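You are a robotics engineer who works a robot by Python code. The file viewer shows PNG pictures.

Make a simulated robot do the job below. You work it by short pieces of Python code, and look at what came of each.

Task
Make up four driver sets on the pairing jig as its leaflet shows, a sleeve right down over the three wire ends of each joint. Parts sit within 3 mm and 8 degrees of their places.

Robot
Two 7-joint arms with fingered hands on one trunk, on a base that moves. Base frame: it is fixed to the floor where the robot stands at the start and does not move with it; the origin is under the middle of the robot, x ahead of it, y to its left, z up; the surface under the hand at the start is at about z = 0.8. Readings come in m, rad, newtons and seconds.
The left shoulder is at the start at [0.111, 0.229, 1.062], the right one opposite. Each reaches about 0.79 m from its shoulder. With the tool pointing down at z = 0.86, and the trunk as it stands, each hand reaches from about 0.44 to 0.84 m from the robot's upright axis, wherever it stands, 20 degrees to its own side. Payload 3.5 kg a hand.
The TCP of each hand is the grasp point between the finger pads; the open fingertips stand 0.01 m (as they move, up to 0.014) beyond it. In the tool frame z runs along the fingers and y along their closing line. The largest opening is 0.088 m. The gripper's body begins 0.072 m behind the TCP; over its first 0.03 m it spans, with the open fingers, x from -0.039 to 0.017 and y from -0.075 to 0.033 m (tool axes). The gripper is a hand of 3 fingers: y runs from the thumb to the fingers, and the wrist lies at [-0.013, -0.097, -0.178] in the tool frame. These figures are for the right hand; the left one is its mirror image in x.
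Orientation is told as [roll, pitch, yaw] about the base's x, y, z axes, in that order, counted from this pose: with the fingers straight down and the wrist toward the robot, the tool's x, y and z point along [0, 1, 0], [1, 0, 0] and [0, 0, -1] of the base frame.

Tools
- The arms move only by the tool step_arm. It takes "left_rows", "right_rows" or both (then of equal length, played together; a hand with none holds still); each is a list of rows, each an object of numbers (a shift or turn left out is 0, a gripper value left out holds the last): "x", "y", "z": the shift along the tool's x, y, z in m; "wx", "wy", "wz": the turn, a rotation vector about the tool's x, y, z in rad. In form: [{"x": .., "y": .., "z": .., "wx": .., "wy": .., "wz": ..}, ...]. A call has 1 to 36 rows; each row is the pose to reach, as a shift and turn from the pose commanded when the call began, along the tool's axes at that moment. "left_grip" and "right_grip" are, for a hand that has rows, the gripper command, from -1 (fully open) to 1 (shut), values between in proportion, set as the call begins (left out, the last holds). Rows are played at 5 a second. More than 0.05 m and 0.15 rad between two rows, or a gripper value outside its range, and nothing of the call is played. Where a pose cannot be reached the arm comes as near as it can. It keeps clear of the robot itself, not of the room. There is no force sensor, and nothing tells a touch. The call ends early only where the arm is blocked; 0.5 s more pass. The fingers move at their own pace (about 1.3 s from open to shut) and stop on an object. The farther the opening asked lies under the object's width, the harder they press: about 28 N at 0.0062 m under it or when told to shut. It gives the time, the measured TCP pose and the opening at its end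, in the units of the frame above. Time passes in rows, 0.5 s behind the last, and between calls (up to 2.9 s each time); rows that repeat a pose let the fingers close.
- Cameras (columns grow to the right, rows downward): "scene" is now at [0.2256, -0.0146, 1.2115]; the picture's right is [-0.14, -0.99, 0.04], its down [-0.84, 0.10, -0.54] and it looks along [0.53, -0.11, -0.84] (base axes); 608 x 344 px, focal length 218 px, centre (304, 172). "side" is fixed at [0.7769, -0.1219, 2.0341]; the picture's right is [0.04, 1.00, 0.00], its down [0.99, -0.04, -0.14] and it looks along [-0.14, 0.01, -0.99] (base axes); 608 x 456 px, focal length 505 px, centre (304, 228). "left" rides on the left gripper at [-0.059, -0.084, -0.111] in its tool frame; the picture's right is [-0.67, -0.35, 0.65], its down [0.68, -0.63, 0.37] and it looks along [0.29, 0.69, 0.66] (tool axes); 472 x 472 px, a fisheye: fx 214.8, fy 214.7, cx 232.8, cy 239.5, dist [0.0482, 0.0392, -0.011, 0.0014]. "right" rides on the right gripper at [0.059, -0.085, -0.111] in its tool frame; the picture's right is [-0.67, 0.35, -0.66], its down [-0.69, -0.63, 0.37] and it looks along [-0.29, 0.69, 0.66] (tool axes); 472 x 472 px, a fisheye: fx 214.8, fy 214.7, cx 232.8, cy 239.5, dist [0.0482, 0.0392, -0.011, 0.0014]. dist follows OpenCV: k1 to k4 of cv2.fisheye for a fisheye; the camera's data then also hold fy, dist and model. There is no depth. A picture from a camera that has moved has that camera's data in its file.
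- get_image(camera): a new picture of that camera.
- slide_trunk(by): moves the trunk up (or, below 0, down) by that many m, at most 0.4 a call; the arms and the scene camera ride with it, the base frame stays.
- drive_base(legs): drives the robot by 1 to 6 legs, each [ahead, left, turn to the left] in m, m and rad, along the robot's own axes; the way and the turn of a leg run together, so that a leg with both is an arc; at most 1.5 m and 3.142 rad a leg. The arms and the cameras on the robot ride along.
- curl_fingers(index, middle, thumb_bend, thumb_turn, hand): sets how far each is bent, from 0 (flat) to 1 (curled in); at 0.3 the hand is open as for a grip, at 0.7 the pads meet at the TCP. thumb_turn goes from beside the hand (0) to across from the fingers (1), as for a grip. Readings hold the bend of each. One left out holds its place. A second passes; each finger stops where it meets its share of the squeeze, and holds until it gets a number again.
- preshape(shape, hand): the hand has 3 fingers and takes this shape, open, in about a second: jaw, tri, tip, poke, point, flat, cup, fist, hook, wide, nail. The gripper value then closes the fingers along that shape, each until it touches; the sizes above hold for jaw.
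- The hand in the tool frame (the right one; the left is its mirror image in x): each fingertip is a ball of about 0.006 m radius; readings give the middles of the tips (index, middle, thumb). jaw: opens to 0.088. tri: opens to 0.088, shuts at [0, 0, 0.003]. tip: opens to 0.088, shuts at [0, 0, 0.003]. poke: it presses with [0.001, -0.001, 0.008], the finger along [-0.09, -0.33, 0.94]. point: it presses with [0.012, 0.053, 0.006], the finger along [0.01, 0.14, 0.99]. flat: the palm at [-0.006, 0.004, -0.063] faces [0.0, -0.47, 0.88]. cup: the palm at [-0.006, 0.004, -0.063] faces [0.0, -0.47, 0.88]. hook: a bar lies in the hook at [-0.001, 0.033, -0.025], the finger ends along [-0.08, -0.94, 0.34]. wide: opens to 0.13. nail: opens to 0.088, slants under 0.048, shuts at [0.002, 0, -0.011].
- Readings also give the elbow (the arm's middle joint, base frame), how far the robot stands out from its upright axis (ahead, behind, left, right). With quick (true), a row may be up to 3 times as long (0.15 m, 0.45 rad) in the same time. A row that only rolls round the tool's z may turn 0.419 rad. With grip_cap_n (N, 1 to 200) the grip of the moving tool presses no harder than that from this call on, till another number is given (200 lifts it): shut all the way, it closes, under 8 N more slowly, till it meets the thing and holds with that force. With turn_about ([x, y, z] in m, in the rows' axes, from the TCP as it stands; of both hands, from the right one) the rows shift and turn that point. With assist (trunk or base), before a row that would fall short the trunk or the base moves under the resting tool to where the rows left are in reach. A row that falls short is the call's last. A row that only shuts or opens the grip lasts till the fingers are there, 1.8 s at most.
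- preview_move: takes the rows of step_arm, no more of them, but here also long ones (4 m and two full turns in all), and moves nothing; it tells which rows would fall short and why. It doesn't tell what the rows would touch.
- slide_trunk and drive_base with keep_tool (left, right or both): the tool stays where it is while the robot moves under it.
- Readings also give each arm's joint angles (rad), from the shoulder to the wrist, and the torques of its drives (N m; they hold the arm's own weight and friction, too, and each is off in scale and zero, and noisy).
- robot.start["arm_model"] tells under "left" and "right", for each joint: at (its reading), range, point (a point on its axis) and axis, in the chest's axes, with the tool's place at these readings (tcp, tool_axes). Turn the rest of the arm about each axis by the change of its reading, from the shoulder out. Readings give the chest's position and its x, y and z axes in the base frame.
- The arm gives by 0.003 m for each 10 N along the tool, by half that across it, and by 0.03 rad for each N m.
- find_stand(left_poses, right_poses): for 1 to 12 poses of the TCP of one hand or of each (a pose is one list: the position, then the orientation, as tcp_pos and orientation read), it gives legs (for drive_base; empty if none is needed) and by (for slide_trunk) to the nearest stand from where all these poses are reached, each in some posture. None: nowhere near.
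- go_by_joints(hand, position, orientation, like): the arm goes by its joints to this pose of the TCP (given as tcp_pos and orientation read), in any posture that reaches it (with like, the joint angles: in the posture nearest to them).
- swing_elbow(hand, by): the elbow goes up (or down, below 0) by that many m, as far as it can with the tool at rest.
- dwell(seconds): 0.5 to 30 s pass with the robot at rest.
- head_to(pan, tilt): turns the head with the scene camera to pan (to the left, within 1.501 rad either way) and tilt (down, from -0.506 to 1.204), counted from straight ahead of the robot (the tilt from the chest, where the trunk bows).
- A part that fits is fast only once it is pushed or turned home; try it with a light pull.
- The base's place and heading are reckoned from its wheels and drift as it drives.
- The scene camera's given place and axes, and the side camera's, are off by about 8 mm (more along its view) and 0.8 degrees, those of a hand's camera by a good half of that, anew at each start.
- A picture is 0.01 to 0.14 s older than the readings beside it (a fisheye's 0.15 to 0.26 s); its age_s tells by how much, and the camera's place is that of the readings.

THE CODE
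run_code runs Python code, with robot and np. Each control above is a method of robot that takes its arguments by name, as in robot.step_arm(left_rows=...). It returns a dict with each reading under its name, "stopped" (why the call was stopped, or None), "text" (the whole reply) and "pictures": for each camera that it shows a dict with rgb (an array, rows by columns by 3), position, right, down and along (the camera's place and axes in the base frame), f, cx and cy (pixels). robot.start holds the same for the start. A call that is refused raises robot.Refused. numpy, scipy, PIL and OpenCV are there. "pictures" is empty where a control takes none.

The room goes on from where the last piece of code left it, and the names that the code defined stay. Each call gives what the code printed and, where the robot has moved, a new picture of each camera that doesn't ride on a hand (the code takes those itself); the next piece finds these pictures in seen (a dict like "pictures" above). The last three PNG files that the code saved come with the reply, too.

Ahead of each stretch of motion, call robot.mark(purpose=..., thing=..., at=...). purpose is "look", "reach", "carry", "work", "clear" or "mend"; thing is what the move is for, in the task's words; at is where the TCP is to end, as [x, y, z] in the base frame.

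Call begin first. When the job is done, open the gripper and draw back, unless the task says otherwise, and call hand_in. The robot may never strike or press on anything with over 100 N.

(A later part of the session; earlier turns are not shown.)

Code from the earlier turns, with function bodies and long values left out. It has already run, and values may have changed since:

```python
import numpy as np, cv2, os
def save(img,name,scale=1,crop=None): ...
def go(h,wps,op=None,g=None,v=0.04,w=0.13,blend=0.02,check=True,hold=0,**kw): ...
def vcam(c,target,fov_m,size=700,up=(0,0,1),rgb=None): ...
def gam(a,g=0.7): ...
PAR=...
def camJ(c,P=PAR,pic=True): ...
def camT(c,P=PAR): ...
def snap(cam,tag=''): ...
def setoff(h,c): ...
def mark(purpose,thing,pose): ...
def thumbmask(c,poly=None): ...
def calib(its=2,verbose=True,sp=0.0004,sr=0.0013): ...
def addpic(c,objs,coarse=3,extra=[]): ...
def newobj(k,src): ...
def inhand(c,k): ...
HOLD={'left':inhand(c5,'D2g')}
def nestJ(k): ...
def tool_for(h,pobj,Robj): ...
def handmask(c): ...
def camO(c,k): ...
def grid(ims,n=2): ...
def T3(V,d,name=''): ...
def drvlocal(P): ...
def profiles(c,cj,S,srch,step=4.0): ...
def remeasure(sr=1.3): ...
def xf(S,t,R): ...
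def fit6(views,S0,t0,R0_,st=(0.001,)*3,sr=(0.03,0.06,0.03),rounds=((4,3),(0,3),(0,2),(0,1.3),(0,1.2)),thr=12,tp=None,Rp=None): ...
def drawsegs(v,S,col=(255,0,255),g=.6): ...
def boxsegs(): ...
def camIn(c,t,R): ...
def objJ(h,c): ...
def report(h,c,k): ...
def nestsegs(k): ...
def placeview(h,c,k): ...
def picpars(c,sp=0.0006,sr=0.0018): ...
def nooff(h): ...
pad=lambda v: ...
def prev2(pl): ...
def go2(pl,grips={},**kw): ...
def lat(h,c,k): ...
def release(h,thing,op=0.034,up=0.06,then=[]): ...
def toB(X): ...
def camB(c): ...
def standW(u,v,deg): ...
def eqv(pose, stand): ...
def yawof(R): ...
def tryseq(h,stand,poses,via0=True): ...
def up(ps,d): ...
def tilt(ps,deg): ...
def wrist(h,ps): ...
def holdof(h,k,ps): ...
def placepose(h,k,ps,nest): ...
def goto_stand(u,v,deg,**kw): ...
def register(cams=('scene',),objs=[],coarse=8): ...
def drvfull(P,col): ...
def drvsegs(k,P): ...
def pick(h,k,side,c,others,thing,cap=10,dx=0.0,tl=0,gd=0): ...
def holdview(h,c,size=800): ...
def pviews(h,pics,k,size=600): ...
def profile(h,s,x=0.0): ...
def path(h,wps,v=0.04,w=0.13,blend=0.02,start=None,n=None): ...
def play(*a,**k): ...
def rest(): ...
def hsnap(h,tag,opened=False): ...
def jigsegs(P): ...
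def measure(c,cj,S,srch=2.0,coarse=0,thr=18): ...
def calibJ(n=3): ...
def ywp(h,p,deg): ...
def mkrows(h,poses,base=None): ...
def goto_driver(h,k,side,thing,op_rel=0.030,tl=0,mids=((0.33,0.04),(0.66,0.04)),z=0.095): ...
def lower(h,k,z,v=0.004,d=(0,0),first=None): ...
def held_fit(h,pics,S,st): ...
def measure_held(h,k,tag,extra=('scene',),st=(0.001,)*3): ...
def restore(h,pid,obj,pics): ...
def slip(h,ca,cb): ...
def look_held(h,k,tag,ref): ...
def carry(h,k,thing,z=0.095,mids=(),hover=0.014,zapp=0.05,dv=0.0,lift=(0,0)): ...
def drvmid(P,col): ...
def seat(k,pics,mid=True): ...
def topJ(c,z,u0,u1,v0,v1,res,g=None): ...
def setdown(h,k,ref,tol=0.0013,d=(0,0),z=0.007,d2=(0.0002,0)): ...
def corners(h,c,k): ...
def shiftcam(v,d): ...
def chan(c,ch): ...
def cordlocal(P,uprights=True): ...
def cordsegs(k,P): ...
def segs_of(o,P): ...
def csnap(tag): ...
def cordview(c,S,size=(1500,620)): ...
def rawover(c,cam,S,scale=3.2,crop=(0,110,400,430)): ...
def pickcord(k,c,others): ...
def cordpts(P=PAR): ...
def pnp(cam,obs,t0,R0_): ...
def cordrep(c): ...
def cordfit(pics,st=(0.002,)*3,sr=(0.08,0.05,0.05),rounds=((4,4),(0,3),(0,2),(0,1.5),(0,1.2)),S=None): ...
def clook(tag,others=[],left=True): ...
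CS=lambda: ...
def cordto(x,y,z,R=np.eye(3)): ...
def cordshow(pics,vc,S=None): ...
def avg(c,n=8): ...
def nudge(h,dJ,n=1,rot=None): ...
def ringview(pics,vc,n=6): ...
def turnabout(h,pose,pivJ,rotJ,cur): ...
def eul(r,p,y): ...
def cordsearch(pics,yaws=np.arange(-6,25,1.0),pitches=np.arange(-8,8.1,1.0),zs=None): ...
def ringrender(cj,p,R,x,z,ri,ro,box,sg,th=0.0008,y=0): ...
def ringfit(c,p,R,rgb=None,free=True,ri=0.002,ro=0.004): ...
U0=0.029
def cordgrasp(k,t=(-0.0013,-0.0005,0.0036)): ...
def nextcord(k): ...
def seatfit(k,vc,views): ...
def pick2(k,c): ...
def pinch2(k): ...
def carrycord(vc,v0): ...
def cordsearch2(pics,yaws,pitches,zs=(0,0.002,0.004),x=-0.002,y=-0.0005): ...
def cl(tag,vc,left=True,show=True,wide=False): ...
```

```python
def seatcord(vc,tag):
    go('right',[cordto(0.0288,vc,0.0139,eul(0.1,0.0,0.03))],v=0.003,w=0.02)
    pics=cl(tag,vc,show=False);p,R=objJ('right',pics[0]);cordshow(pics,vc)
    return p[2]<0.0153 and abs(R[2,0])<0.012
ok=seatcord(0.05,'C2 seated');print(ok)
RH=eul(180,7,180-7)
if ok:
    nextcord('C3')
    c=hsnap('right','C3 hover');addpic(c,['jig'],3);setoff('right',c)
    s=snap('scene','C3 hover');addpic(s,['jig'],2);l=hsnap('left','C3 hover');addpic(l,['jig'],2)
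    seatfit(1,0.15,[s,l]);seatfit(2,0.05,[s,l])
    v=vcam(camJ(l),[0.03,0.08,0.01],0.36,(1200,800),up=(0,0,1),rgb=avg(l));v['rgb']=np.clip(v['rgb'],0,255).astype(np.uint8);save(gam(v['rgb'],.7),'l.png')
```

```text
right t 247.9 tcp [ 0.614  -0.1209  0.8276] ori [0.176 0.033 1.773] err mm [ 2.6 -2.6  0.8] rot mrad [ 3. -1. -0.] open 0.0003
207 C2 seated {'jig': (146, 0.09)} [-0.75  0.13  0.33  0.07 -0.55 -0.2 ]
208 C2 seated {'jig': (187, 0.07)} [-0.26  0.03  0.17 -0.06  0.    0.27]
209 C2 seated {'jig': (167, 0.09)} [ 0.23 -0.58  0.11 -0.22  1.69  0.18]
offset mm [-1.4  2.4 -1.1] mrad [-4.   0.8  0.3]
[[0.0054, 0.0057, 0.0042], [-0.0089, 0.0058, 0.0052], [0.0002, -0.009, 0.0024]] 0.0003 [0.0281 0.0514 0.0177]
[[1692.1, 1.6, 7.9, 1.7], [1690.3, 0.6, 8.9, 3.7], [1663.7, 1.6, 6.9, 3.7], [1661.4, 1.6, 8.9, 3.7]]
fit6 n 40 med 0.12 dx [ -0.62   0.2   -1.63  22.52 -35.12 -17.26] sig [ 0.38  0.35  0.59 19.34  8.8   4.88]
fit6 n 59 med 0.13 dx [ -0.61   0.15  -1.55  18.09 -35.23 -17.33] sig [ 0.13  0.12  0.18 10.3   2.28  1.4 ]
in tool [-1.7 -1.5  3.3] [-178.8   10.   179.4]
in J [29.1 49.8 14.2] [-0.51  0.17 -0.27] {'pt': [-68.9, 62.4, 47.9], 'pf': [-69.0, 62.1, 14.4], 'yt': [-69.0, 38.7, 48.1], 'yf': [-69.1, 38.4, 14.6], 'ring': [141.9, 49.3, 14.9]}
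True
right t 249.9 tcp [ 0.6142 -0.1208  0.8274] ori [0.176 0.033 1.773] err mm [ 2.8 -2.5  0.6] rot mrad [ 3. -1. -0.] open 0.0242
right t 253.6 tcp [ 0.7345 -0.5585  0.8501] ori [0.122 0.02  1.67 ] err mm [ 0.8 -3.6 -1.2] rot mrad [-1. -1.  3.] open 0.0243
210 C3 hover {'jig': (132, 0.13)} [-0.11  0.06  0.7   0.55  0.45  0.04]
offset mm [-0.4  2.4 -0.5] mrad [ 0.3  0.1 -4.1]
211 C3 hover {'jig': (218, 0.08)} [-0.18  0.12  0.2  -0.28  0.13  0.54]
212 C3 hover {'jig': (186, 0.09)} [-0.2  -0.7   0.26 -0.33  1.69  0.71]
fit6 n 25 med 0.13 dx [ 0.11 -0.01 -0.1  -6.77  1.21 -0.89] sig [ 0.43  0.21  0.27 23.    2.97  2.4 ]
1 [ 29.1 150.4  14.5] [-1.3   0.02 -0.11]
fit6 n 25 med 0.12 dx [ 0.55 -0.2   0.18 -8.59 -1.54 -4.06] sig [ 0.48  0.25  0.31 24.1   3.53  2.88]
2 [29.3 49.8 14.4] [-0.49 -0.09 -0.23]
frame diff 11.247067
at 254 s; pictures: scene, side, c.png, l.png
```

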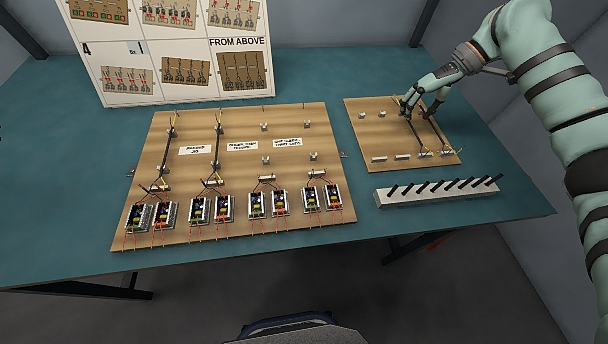

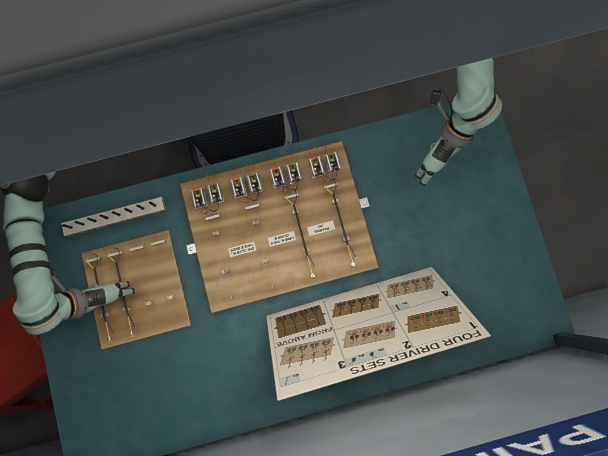

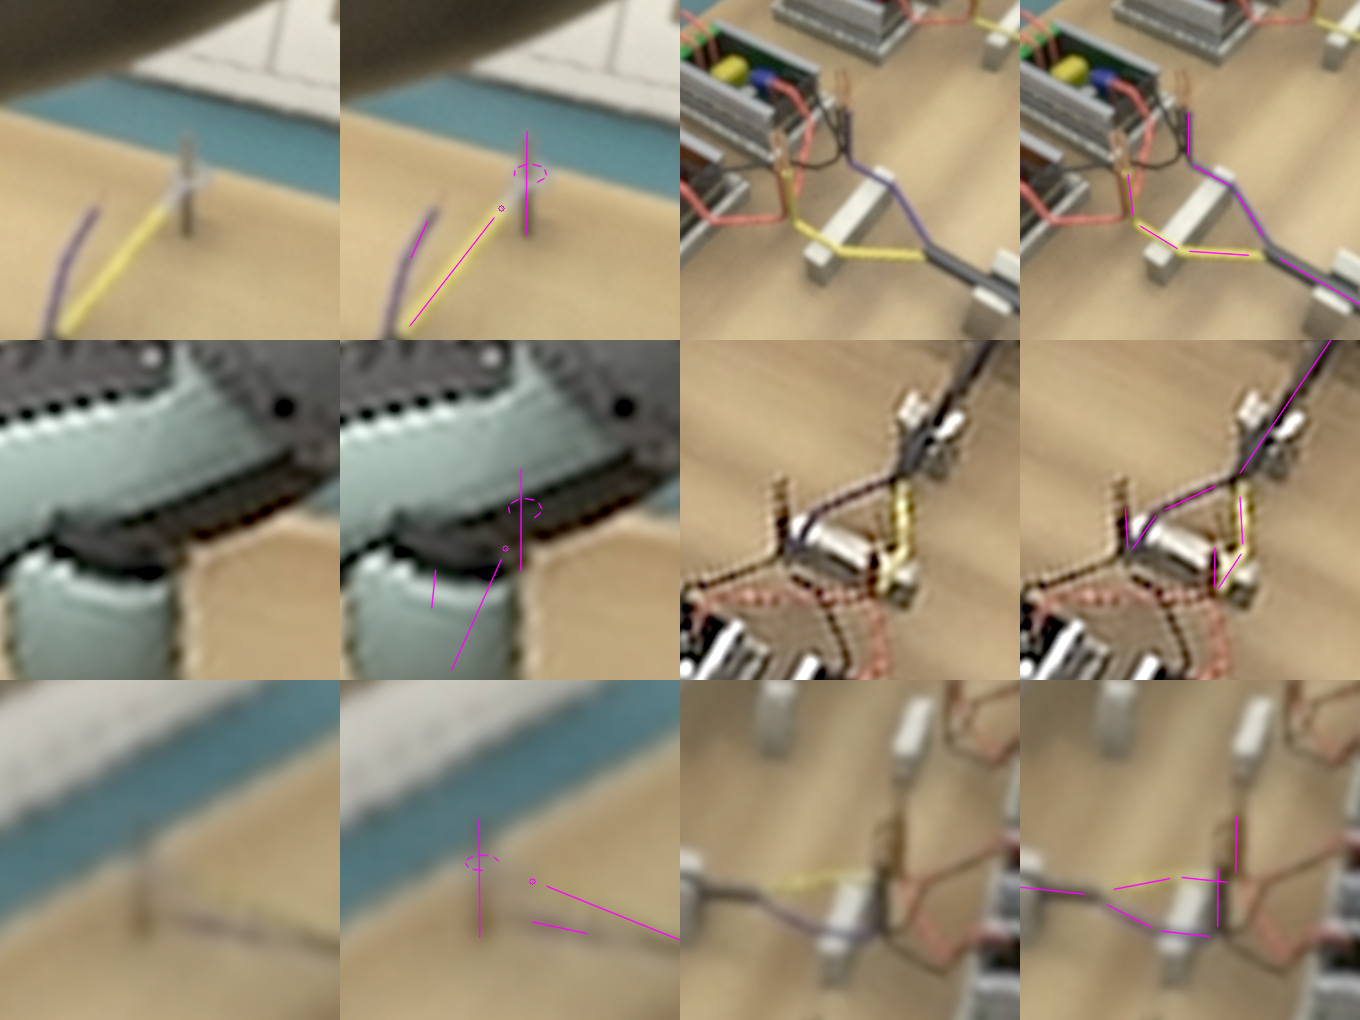

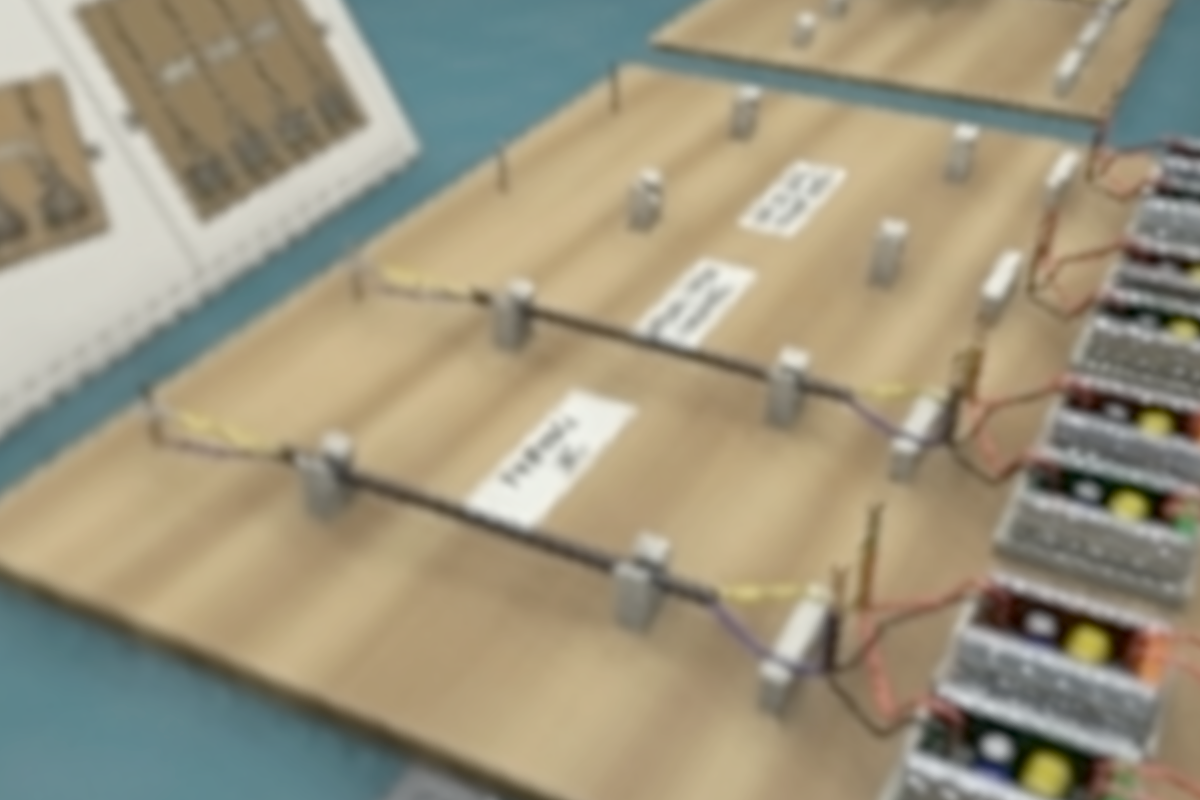

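```python
c2=pick2('C3',c)
pinch2('C3')
pics=cl('C3 pinched',-0.05,left=False)
```

```text
210 C3 hover {'jig': (132, 0.13)} [-0.11  0.06  0.7   0.55  0.45  0.04]
offset mm [-0.4  2.4 -0.5] mrad [ 0.3  0.1 -4.1]
fit6 n 32 med 0.08 dx [ 0.18  0.81 -0.06 -1.42  0.28 -1.02] sig [0.15 0.11 0.18 8.54 1.86 1.26]
C3 [ 0.0544 -0.4012  0.0084] -0.0010233887801892575
right t 255.4 tcp [ 0.7349 -0.5567  0.8213] ori [0.122 0.012 1.664] err mm [ 0.2 -2.6 -0.6] rot mrad [2. 1. 2.] open 0.0213
213 C3 at {'jig': (127, 0.11)} [-0.14  1.05  0.86 -1.22 -0.25 -0.77]
offset mm [-1.1  1.9 -1.1] mrad [-2.1 -1.4 -1. ]
fit6 n 39 med 0.07 dx [-0.16  0.03  0.04 -2.52 -2.47 -1.75] sig [ 0.19  0.22  0.38 12.16  4.67  2.68]
in tool [-0.5 -0.9  4.4] [179.7   7.2 172.9]
in J [  54.2 -401.2    8.4] [-0.14 -0.14 -0.16] {'pt': [-44.0, -388.9, 41.6], 'pf': [-43.9, -389.0, 8.1], 'yt': [-44.1, -412.7, 41.7], 'yf': [-44.0, -412.8, 8.2], 'ring': [167.0, -401.5, 9.7]}
[[0.0048, 0.0153, 0.0037], [-0.0094, 0.0159, 0.0027], [-0.0009, -0.0168, 0.0028]]
right t 256.9 tcp [ 0.7346 -0.5578  0.8219] ori [0.122 0.012 1.664] err mm [ 0.7 -2.5  0.6] rot mrad [ 5.  2. -1.] open 0.0054
[[0.0045, 0.0084, 0.0034], [-0.0086, 0.0083, 0.003], [-0.0005, -0.0082, 0.0026]]
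214 C3 pinched {'jig': (125, 0.12)} [ 0.04  0.81  0.77 -0.76 -0.35 -1.13]
215 C3 pinched {'jig': (218, 0.08)} [-0.17  0.12  0.19 -0.24  0.14  0.5 ]
offset mm [-1.   1.5 -1.3] mrad [-4.4 -2.7  2.6]
[[0.0045, 0.0084, 0.0034], [-0.0105, 0.0074, 0.003], [0.0004, -0.0071, 0.0024]] 0.0042 [ 0.0533 -0.4008  0.0123]
[[886.5, 3.1, 3.2, 2.4], [883.6, 3.1, 4.2, 2.4], [596.6, 4.1, 3.2, 2.4], [539.1, 3.1, 3.2, 4.4]]
fit6 n 32 med 0.16 dx [   0.99    4.01   -3.2  -126.66  -47.73  -18.76] sig [ 0.44  0.59  0.92 22.59 10.73  7.31]
fit6 n 38 med 0.14 dx [   1.06    4.07   -3.23 -129.74  -45.02  -16.41] sig [ 0.16  0.21  0.28 10.32  3.16  2.56]
in tool [-1.5  3.2  5.6] [172.6   5.8 177.7]
in J [  54.5 -397.8    6.6] [-7.8   1.21 -4.93] {'pt': [-41.2, -373.2, 40.2], 'pf': [-42.3, -377.6, 7.0], 'yt': [-43.1, -396.6, 43.4], 'yf': [-44.2, -401.1, 10.3], 'ring': [166.9, -407.3, 5.2]}
at 257 s; pictures: scene, side, r.png
```

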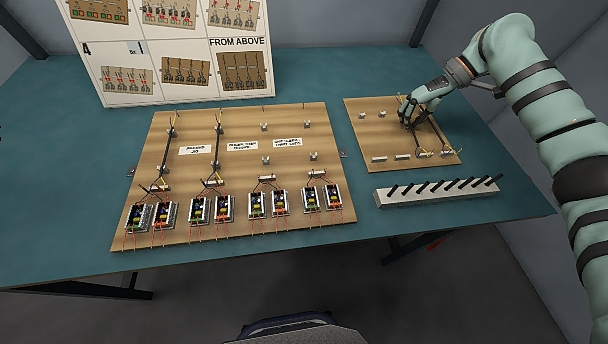

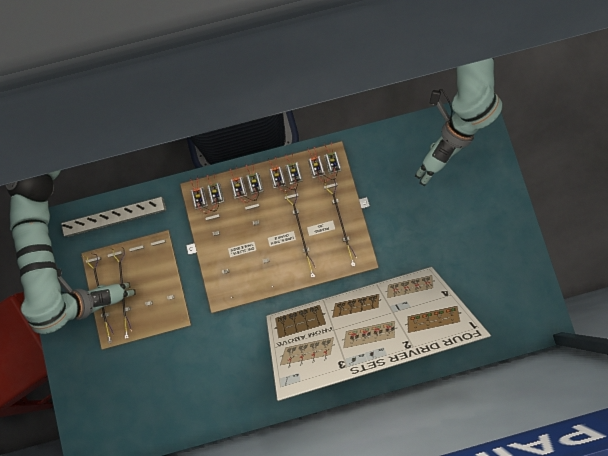

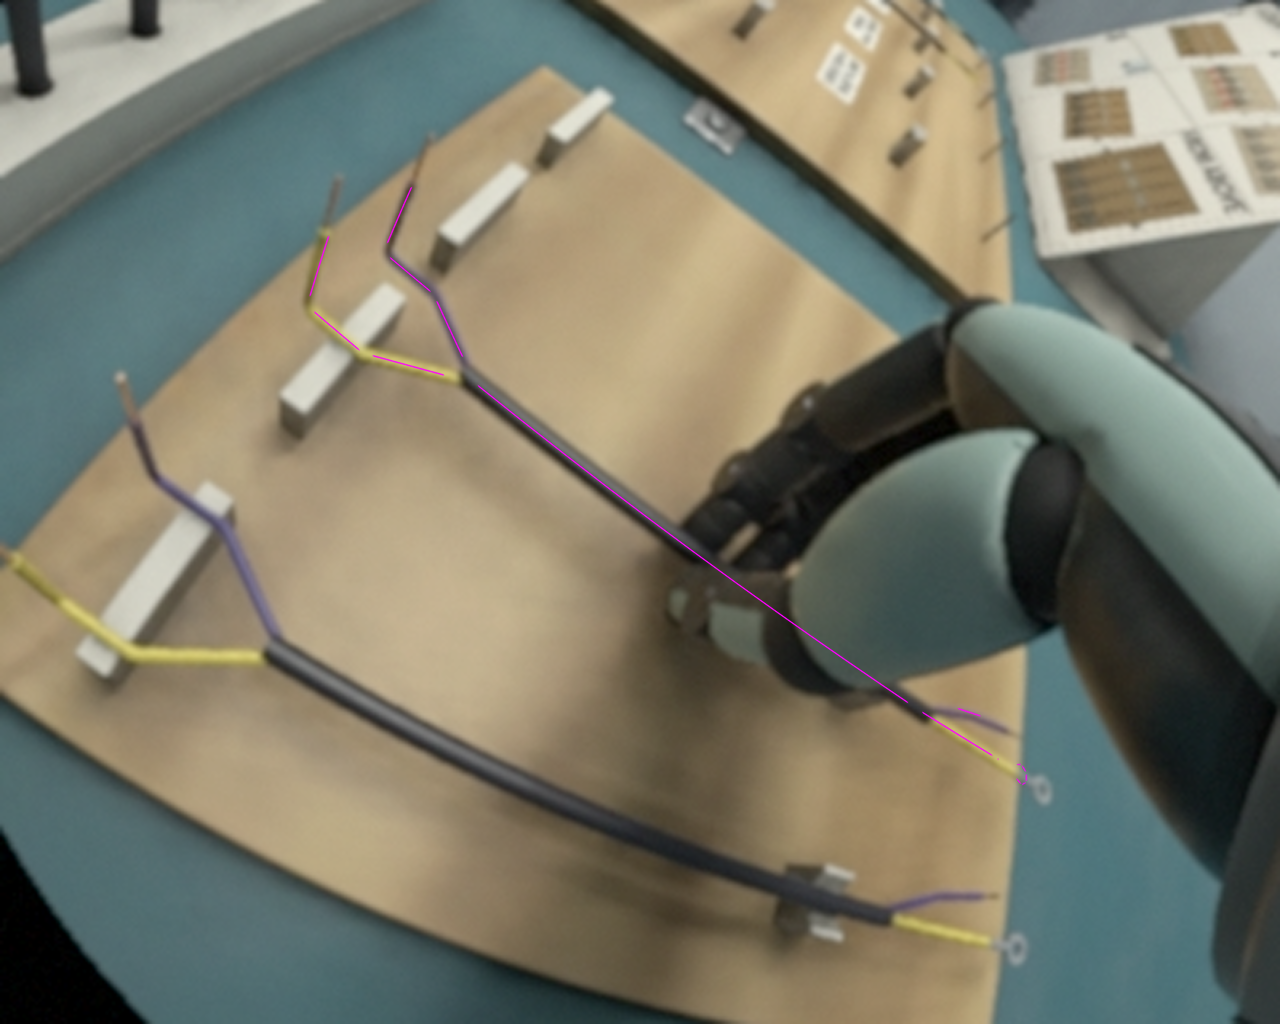

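```python
cordsearch2(pics,np.arange(-6,6.1),np.arange(2,16.1),zs=(-0.001,0.001,0.003),x=-0.001,y=0)
cordfit(pics,S=CS(),rounds=((3,3),(0,3),(0,2),(0,1.5),(0,1.2)))
save(rawover(pics[0],camT(pics[0]),xf(cordlocal(PAR),*HOLD['right'])),'r.png')
```

```text
[[1479.6, 0.0, 9.0, 1.0], [1471.1, 1.0, 8.0, 1.0], [1445.6, 1.0, 7.0, 1.0], [1397.6, -1.0, 10.0, 1.0]]
fit6 n 38 med 0.05 dx [  -0.5     1.12   -1.59 -104.23    2.72    5.88] sig [ 0.45  0.38  0.61 16.96  8.37  6.12]
fit6 n 51 med 0.11 dx [  -0.07    0.7    -0.92 -119.2     9.78   11.24] sig [0.16 0.14 0.22 9.47 2.7  1.91]
in tool [-1.1  0.7  1.9] [173.1   8.4 179.4]
in J [  54.2 -400.2   10.3] [-7.56 -1.38 -6.58] {'pt': [-42.2, -372.8, 39.6], 'pf': [-41.9, -377.3, 6.4], 'yt': [-44.9, -396.2, 42.7], 'yf': [-44.7, -400.6, 9.5], 'ring': [166.2, -413.0, 14.1]}
at 257 s; pictures: r.png
```

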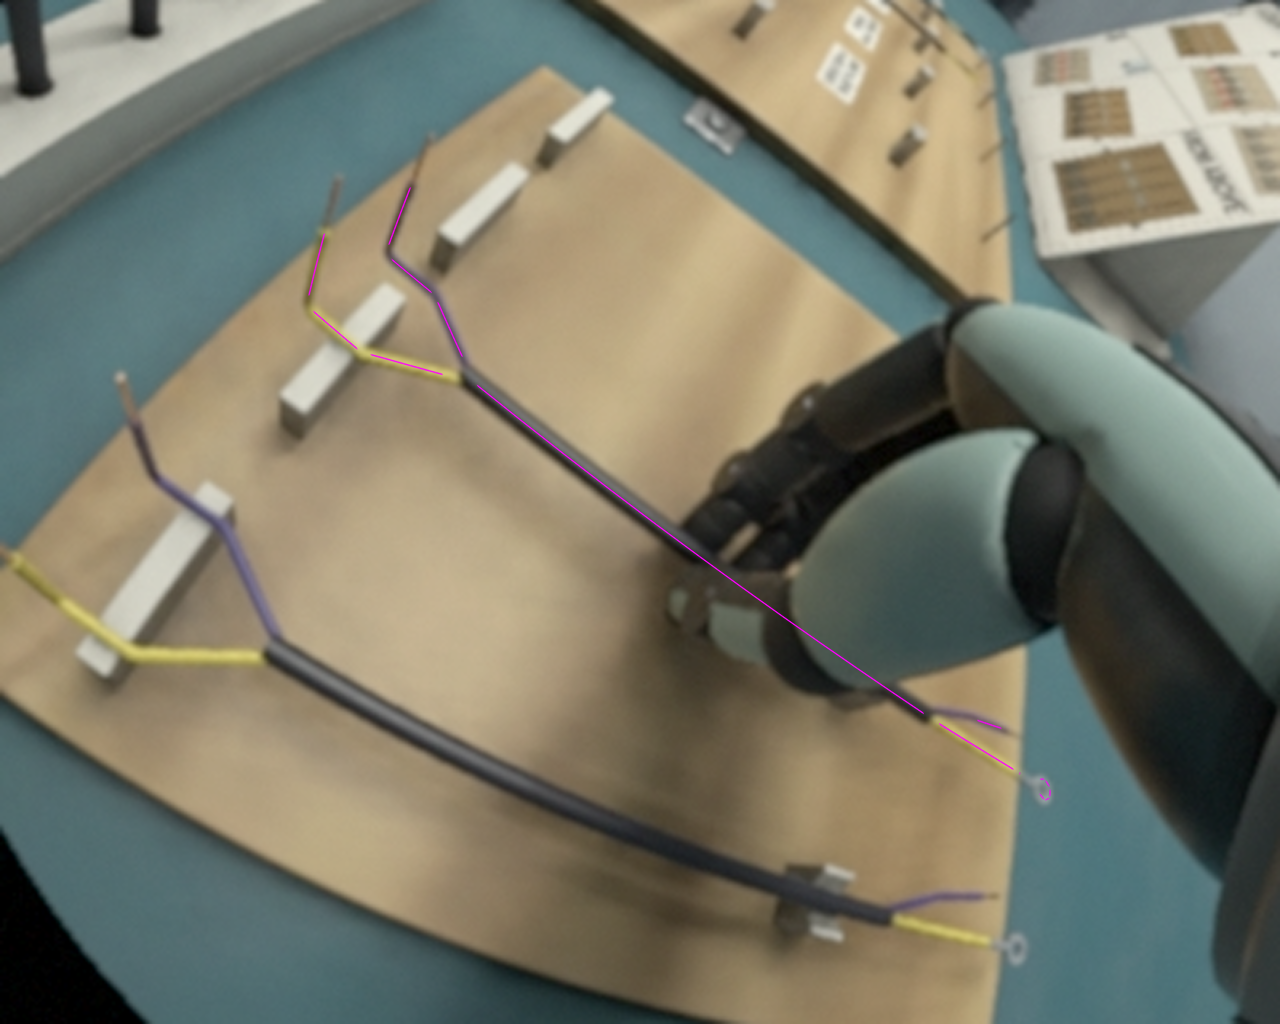

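```python
def carrycord(vc,pics):
    p,R=objJ('right',pics[0]);E=cordto(0.033,vc,0.056);mark('carry','cord',cordto(U0,vc,0.0142))
    return go('right',[cordto(p[0],p[1],0.035,R),cordto(0.052,p[1]+0.03,0.07,R),cordto(0.035,vc-0.04,0.07),E],v=0.03,w=0.08)
if carrycord(-0.05,pics): pics=cl('C3 above',-0.05,wide=True)
```

```text
right t 261.5 tcp [ 0.6375 -0.2188  0.8675] ori [ 0.143 -0.118  1.778] err mm [-0.4 -0.6  0.6] rot mrad [ 4. -2. -2.] open 0.0023
216 C3 above {'jig': (176, 0.09)} [ 0.47 -1.28 -0.19 -1.37  1.02 -0.48]
217 C3 above {'jig': (213, 0.07)} [-0.22  0.08  0.12 -0.09  0.05  0.53]
218 C3 above {'jig': (179, 0.1)} [ 0.59 -0.62  0.06  0.1   1.5   1.14]
offset mm [-0.3  1.1 -1. ] mrad [-3.3  0.9  2.2]
[[0.0046, 0.0068, 0.0027], [-0.0105, 0.0074, 0.003], [0.0004, -0.0071, 0.0024]] 0.0027 [ 0.0317 -0.0504  0.0577]
[[1708.2, 3.0, 13.0, -1.0], [1686.8, 4.0, 12.0, -1.0], [1669.5, 3.0, 14.0, -1.0], [1655.7, 3.0, 13.0, 2.0]]
fit6 n 42 med 0.09 dx [ -0.71   1.51  -2.89 -72.36 -12.57   0.56] sig [ 0.43  0.28  0.5  15.82  7.52  4.92]
fit6 n 67 med 0.12 dx [ -0.62   1.49  -2.85 -74.64 -11.14   1.45] sig [0.13 0.1  0.15 9.29 1.83 1.35]
in tool [-1.   0.7  1.9] [175.7  13.6 176.9]
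in J [ 32.4 -49.5  55.7] [ 2.9  -5.68  1.82] {'pt': [-68.9, -42.5, 79.9], 'pf': [-65.7, -40.7, 46.6], 'yt': [-68.1, -66.3, 78.7], 'yf': [-64.8, -64.5, 45.4], 'ring': [144.5, -46.0, 67.9]}
frame diff 0.87426835
frame diff 4.790667
at 262 s; pictures: scene, side, d.png, r.png
```

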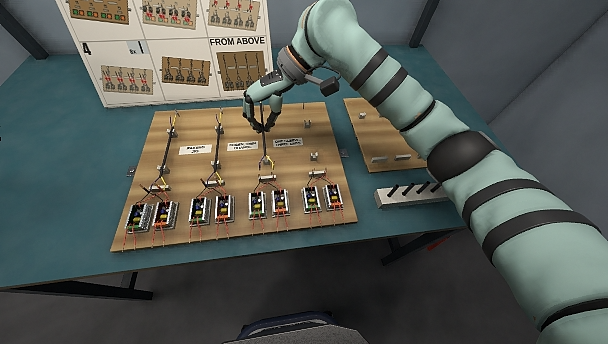

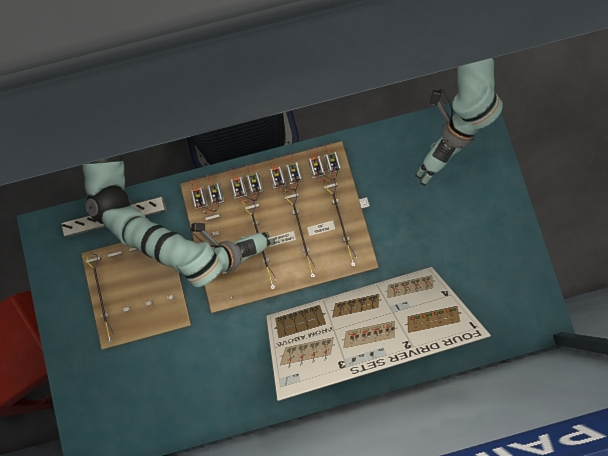

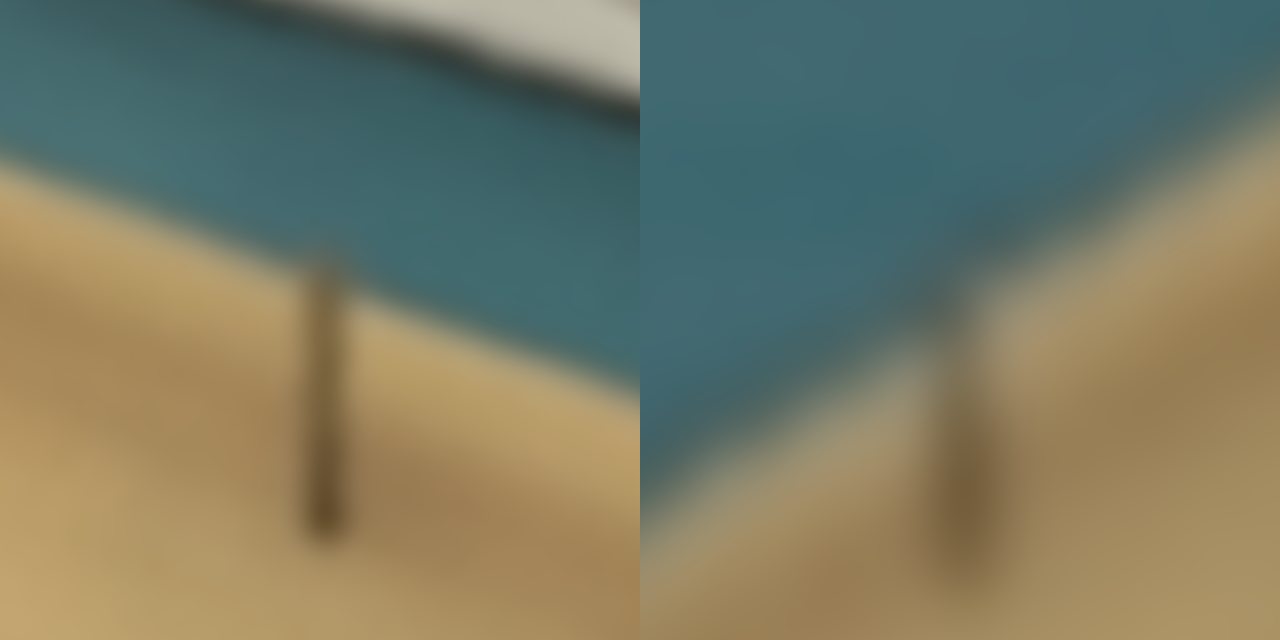

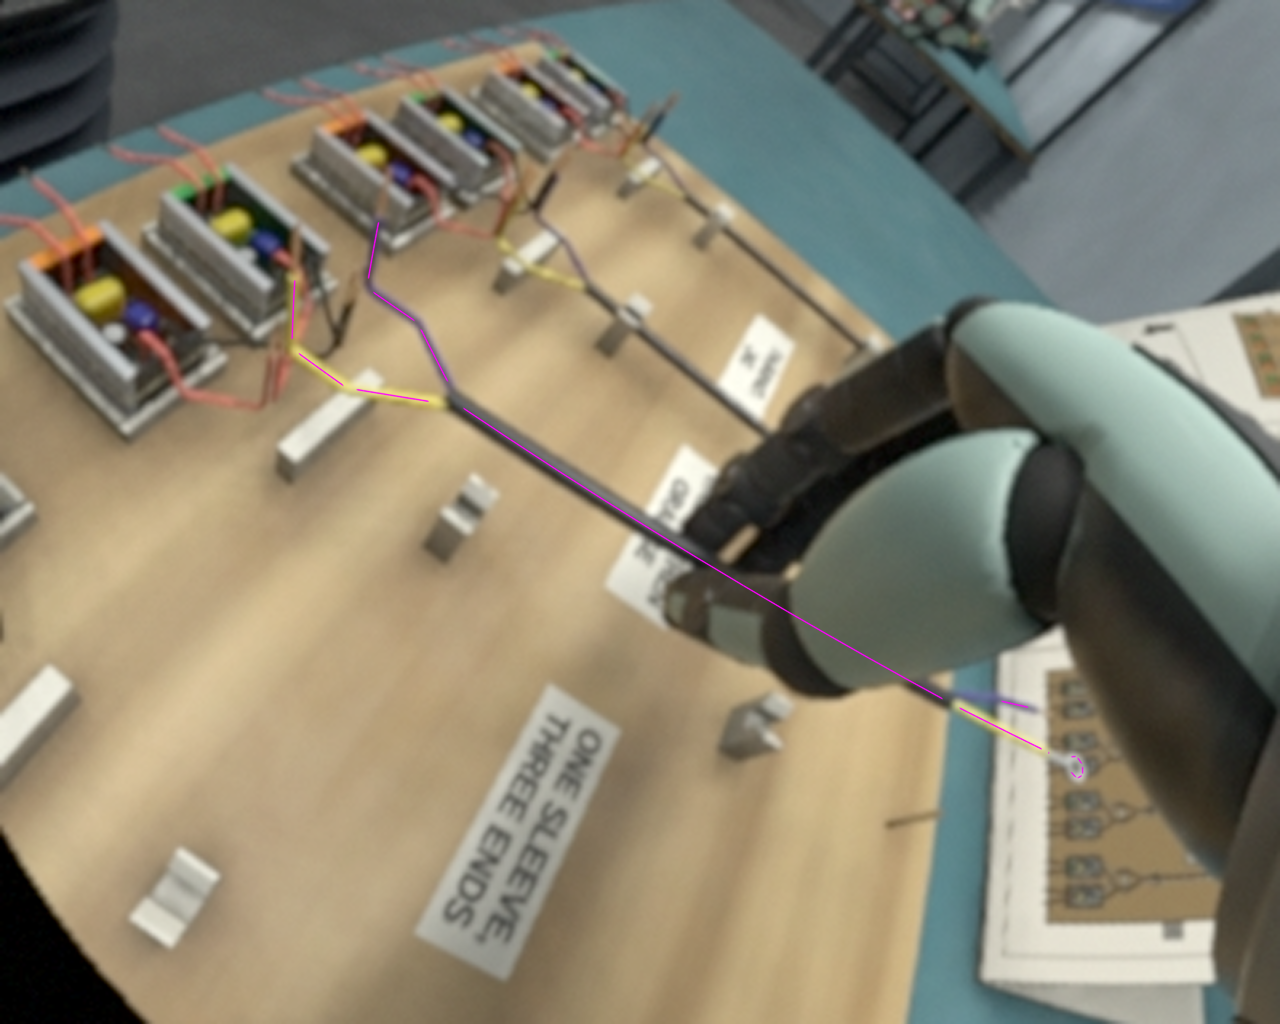

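```python
go('right',[cordto(0.0325,-0.05,0.05,eul(0,-0.5,0.2)),cordto(0.032,-0.05,0.04),cordto(0.0302,-0.05,0.029)],v=0.01,w=0.06,blend=0.004)
pics=cl('C3 low',-0.05)
```

```text
right t 263.7 tcp [ 0.6354 -0.222   0.8383] ori [ 0.243 -0.062  1.74 ] err mm [-0.6 -3.  -2. ] rot mrad [3. 0. 3.] open 0.0037
219 C3 low {'jig': (186, 0.1)} [-0.84 -0.08  0.05 -0.11 -0.36 -0.97]
220 C3 low {'jig': (209, 0.06)} [-0.18  0.01  0.12 -0.07  0.16  0.49]
221 C3 low {'jig': (175, 0.09)} [ 0.55 -0.67 -0.03 -0.33  1.19  1.12]
offset mm [-0.5  2.9 -0.7] mrad [-3.4 -0.1 -1.4]
[[0.0046, 0.0068, 0.0027], [-0.009, 0.0056, 0.003], [-0.0002, -0.0059, 0.0013]] 0.0019 [ 0.0294 -0.0525  0.0307]
[[332.1, 3.1, 17.6, -0.1], [307.7, 2.1, 17.6, 1.9], [296.4, 4.1, 16.6, -0.1], [296.1, 3.1, 16.6, -0.1]]
fit6 n 11 med 0.21 dx [  -0.43    0.73    0.32 -130.92   -1.64   13.19] sig [ 1.17  0.66  0.94 29.81 15.54 11.01]
fit6 n 26 med 0.12 dx [ -2.28   0.93  -0.21  18.49 -24.09 -11.6 ] sig [ 0.31  0.28  0.22 31.9   2.44  2.41]
in tool [1.1 1.5 0.8] [-178.7   19.   177.6]
in J [ 28.2 -50.9  30.3] [ 5.46 -5.25 -0.88] {'pt': [-72.6, -40.7, 55.6], 'pf': [-69.5, -37.6, 22.4], 'yt': [-72.7, -64.4, 53.4], 'yf': [-69.6, -61.2, 20.2], 'ring': [140.4, -52.7, 41.6]}
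frame diff 5.389014
frame diff 0.8392584
at 264 s; pictures: scene, side, d.png, r.png
```

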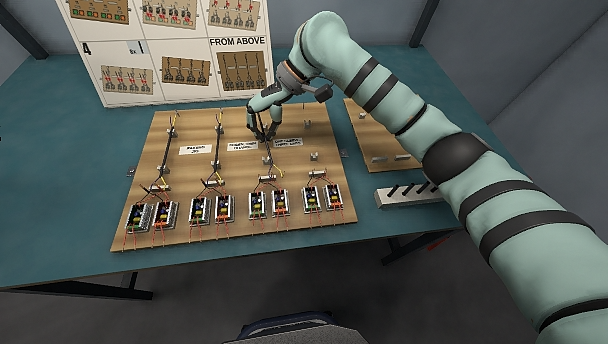

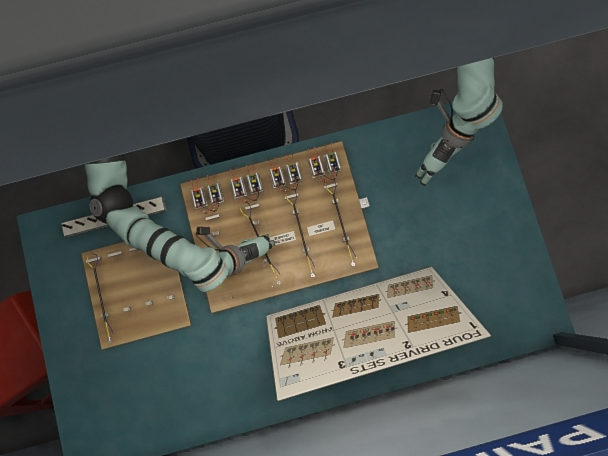

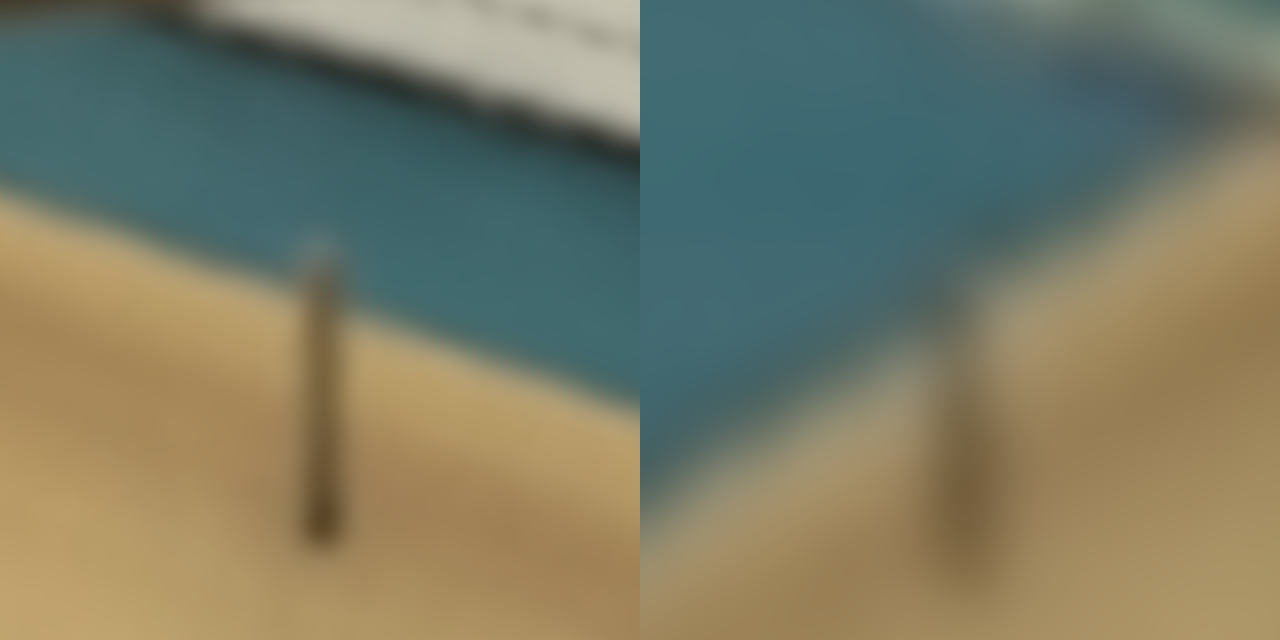

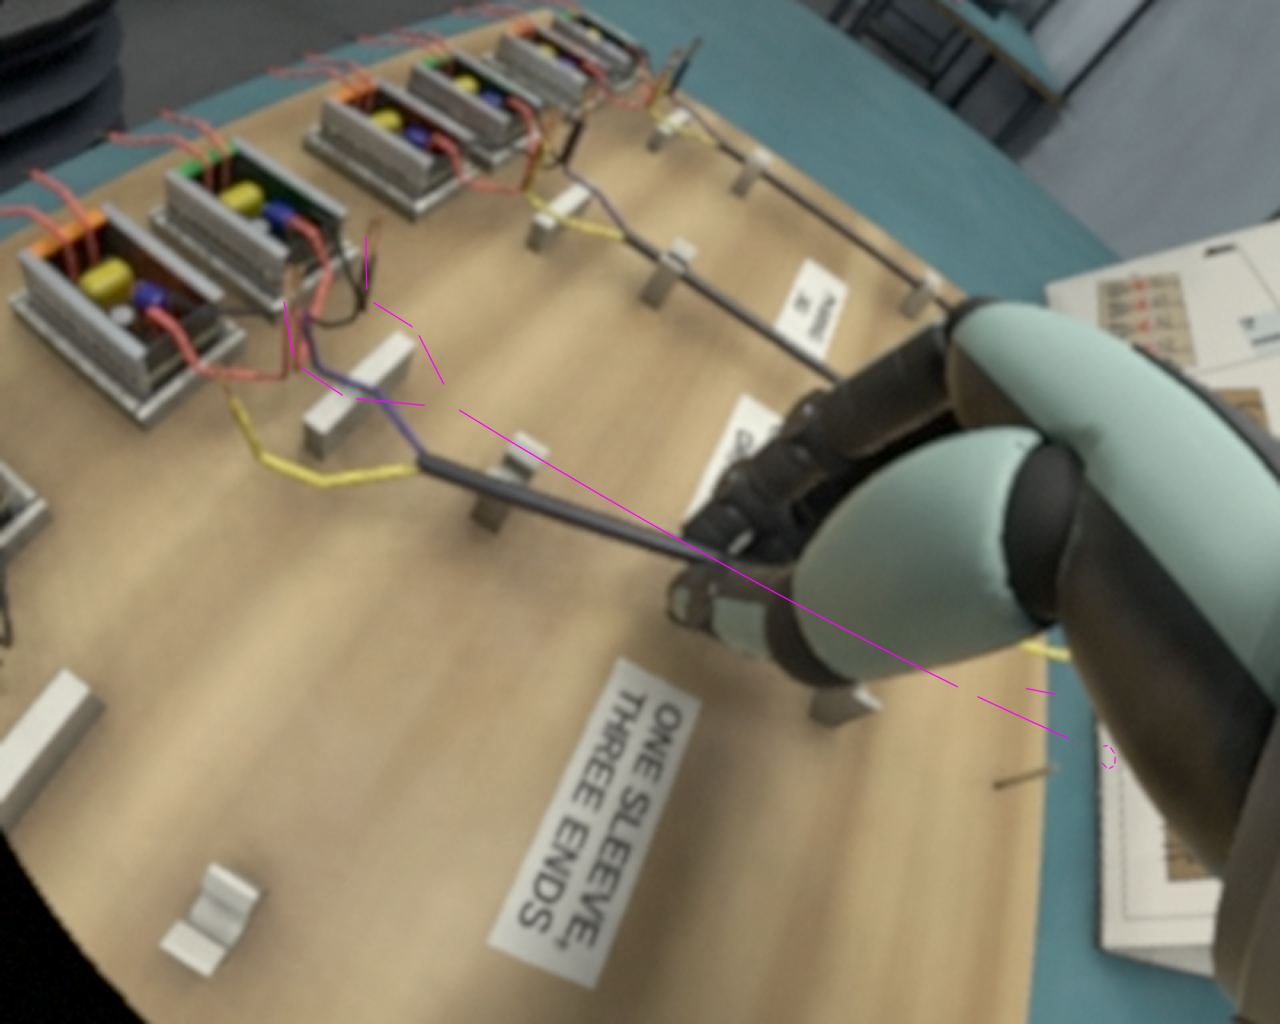

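```python
cordsearch2(pics,np.arange(8,24.1),np.arange(12,28.1),zs=(-0.003,-0.001,0.001),x=-0.001,y=0)
cordfit(pics,S=CS(),rounds=((3,3),(0,3),(0,2),(0,1.5),(0,1.2)))
save(rawover(pics[0],camT(pics[0]),xf(cordlocal(PAR),*HOLD['right'])),'r.png');cordshow(pics,-0.05)
p,R=objJ('right',pics[0])
v=vcam(camJ(pics[1]),p,0.28,(900,900),up=(1,0,0));save(drawsegs(v,xf(cordlocal(PAR),p,R)),'s.png')
```

```text
[[1241.6, 13.0, 25.0, -3.0], [1233.6, 14.0, 24.0, -3.0], [1220.2, 14.0, 23.0, -3.0], [1207.6, 13.0, 24.0, -3.0]]
fit6 n 29 med 0.07 dx [ -1.55   1.04  -0.83 -17.69  10.59  11.42] sig [ 0.56  0.67  1.38 21.04 17.81  8.72]
fit6 n 47 med 0.12 dx [ -1.57   1.18  -1.15 -19.24  13.69  12.99] sig [ 0.17  0.2   0.38 10.99  4.72  2.5 ]
in tool [ 0.2  0.9 -1.3] [178.6  24.2 166.2]
in J [ 29.6 -51.7  32.1] [  5.47 -11.45   9.29] {'pt': [-73.5, -59.8, 46.4], 'pf': [-67.5, -55.6, 13.7], 'yt': [-69.3, -83.0, 44.2], 'yf': [-63.3, -78.8, 11.5], 'ring': [138.5, -33.9, 55.5]}
at 264 s; pictures: r.png, c.png, s.png
```

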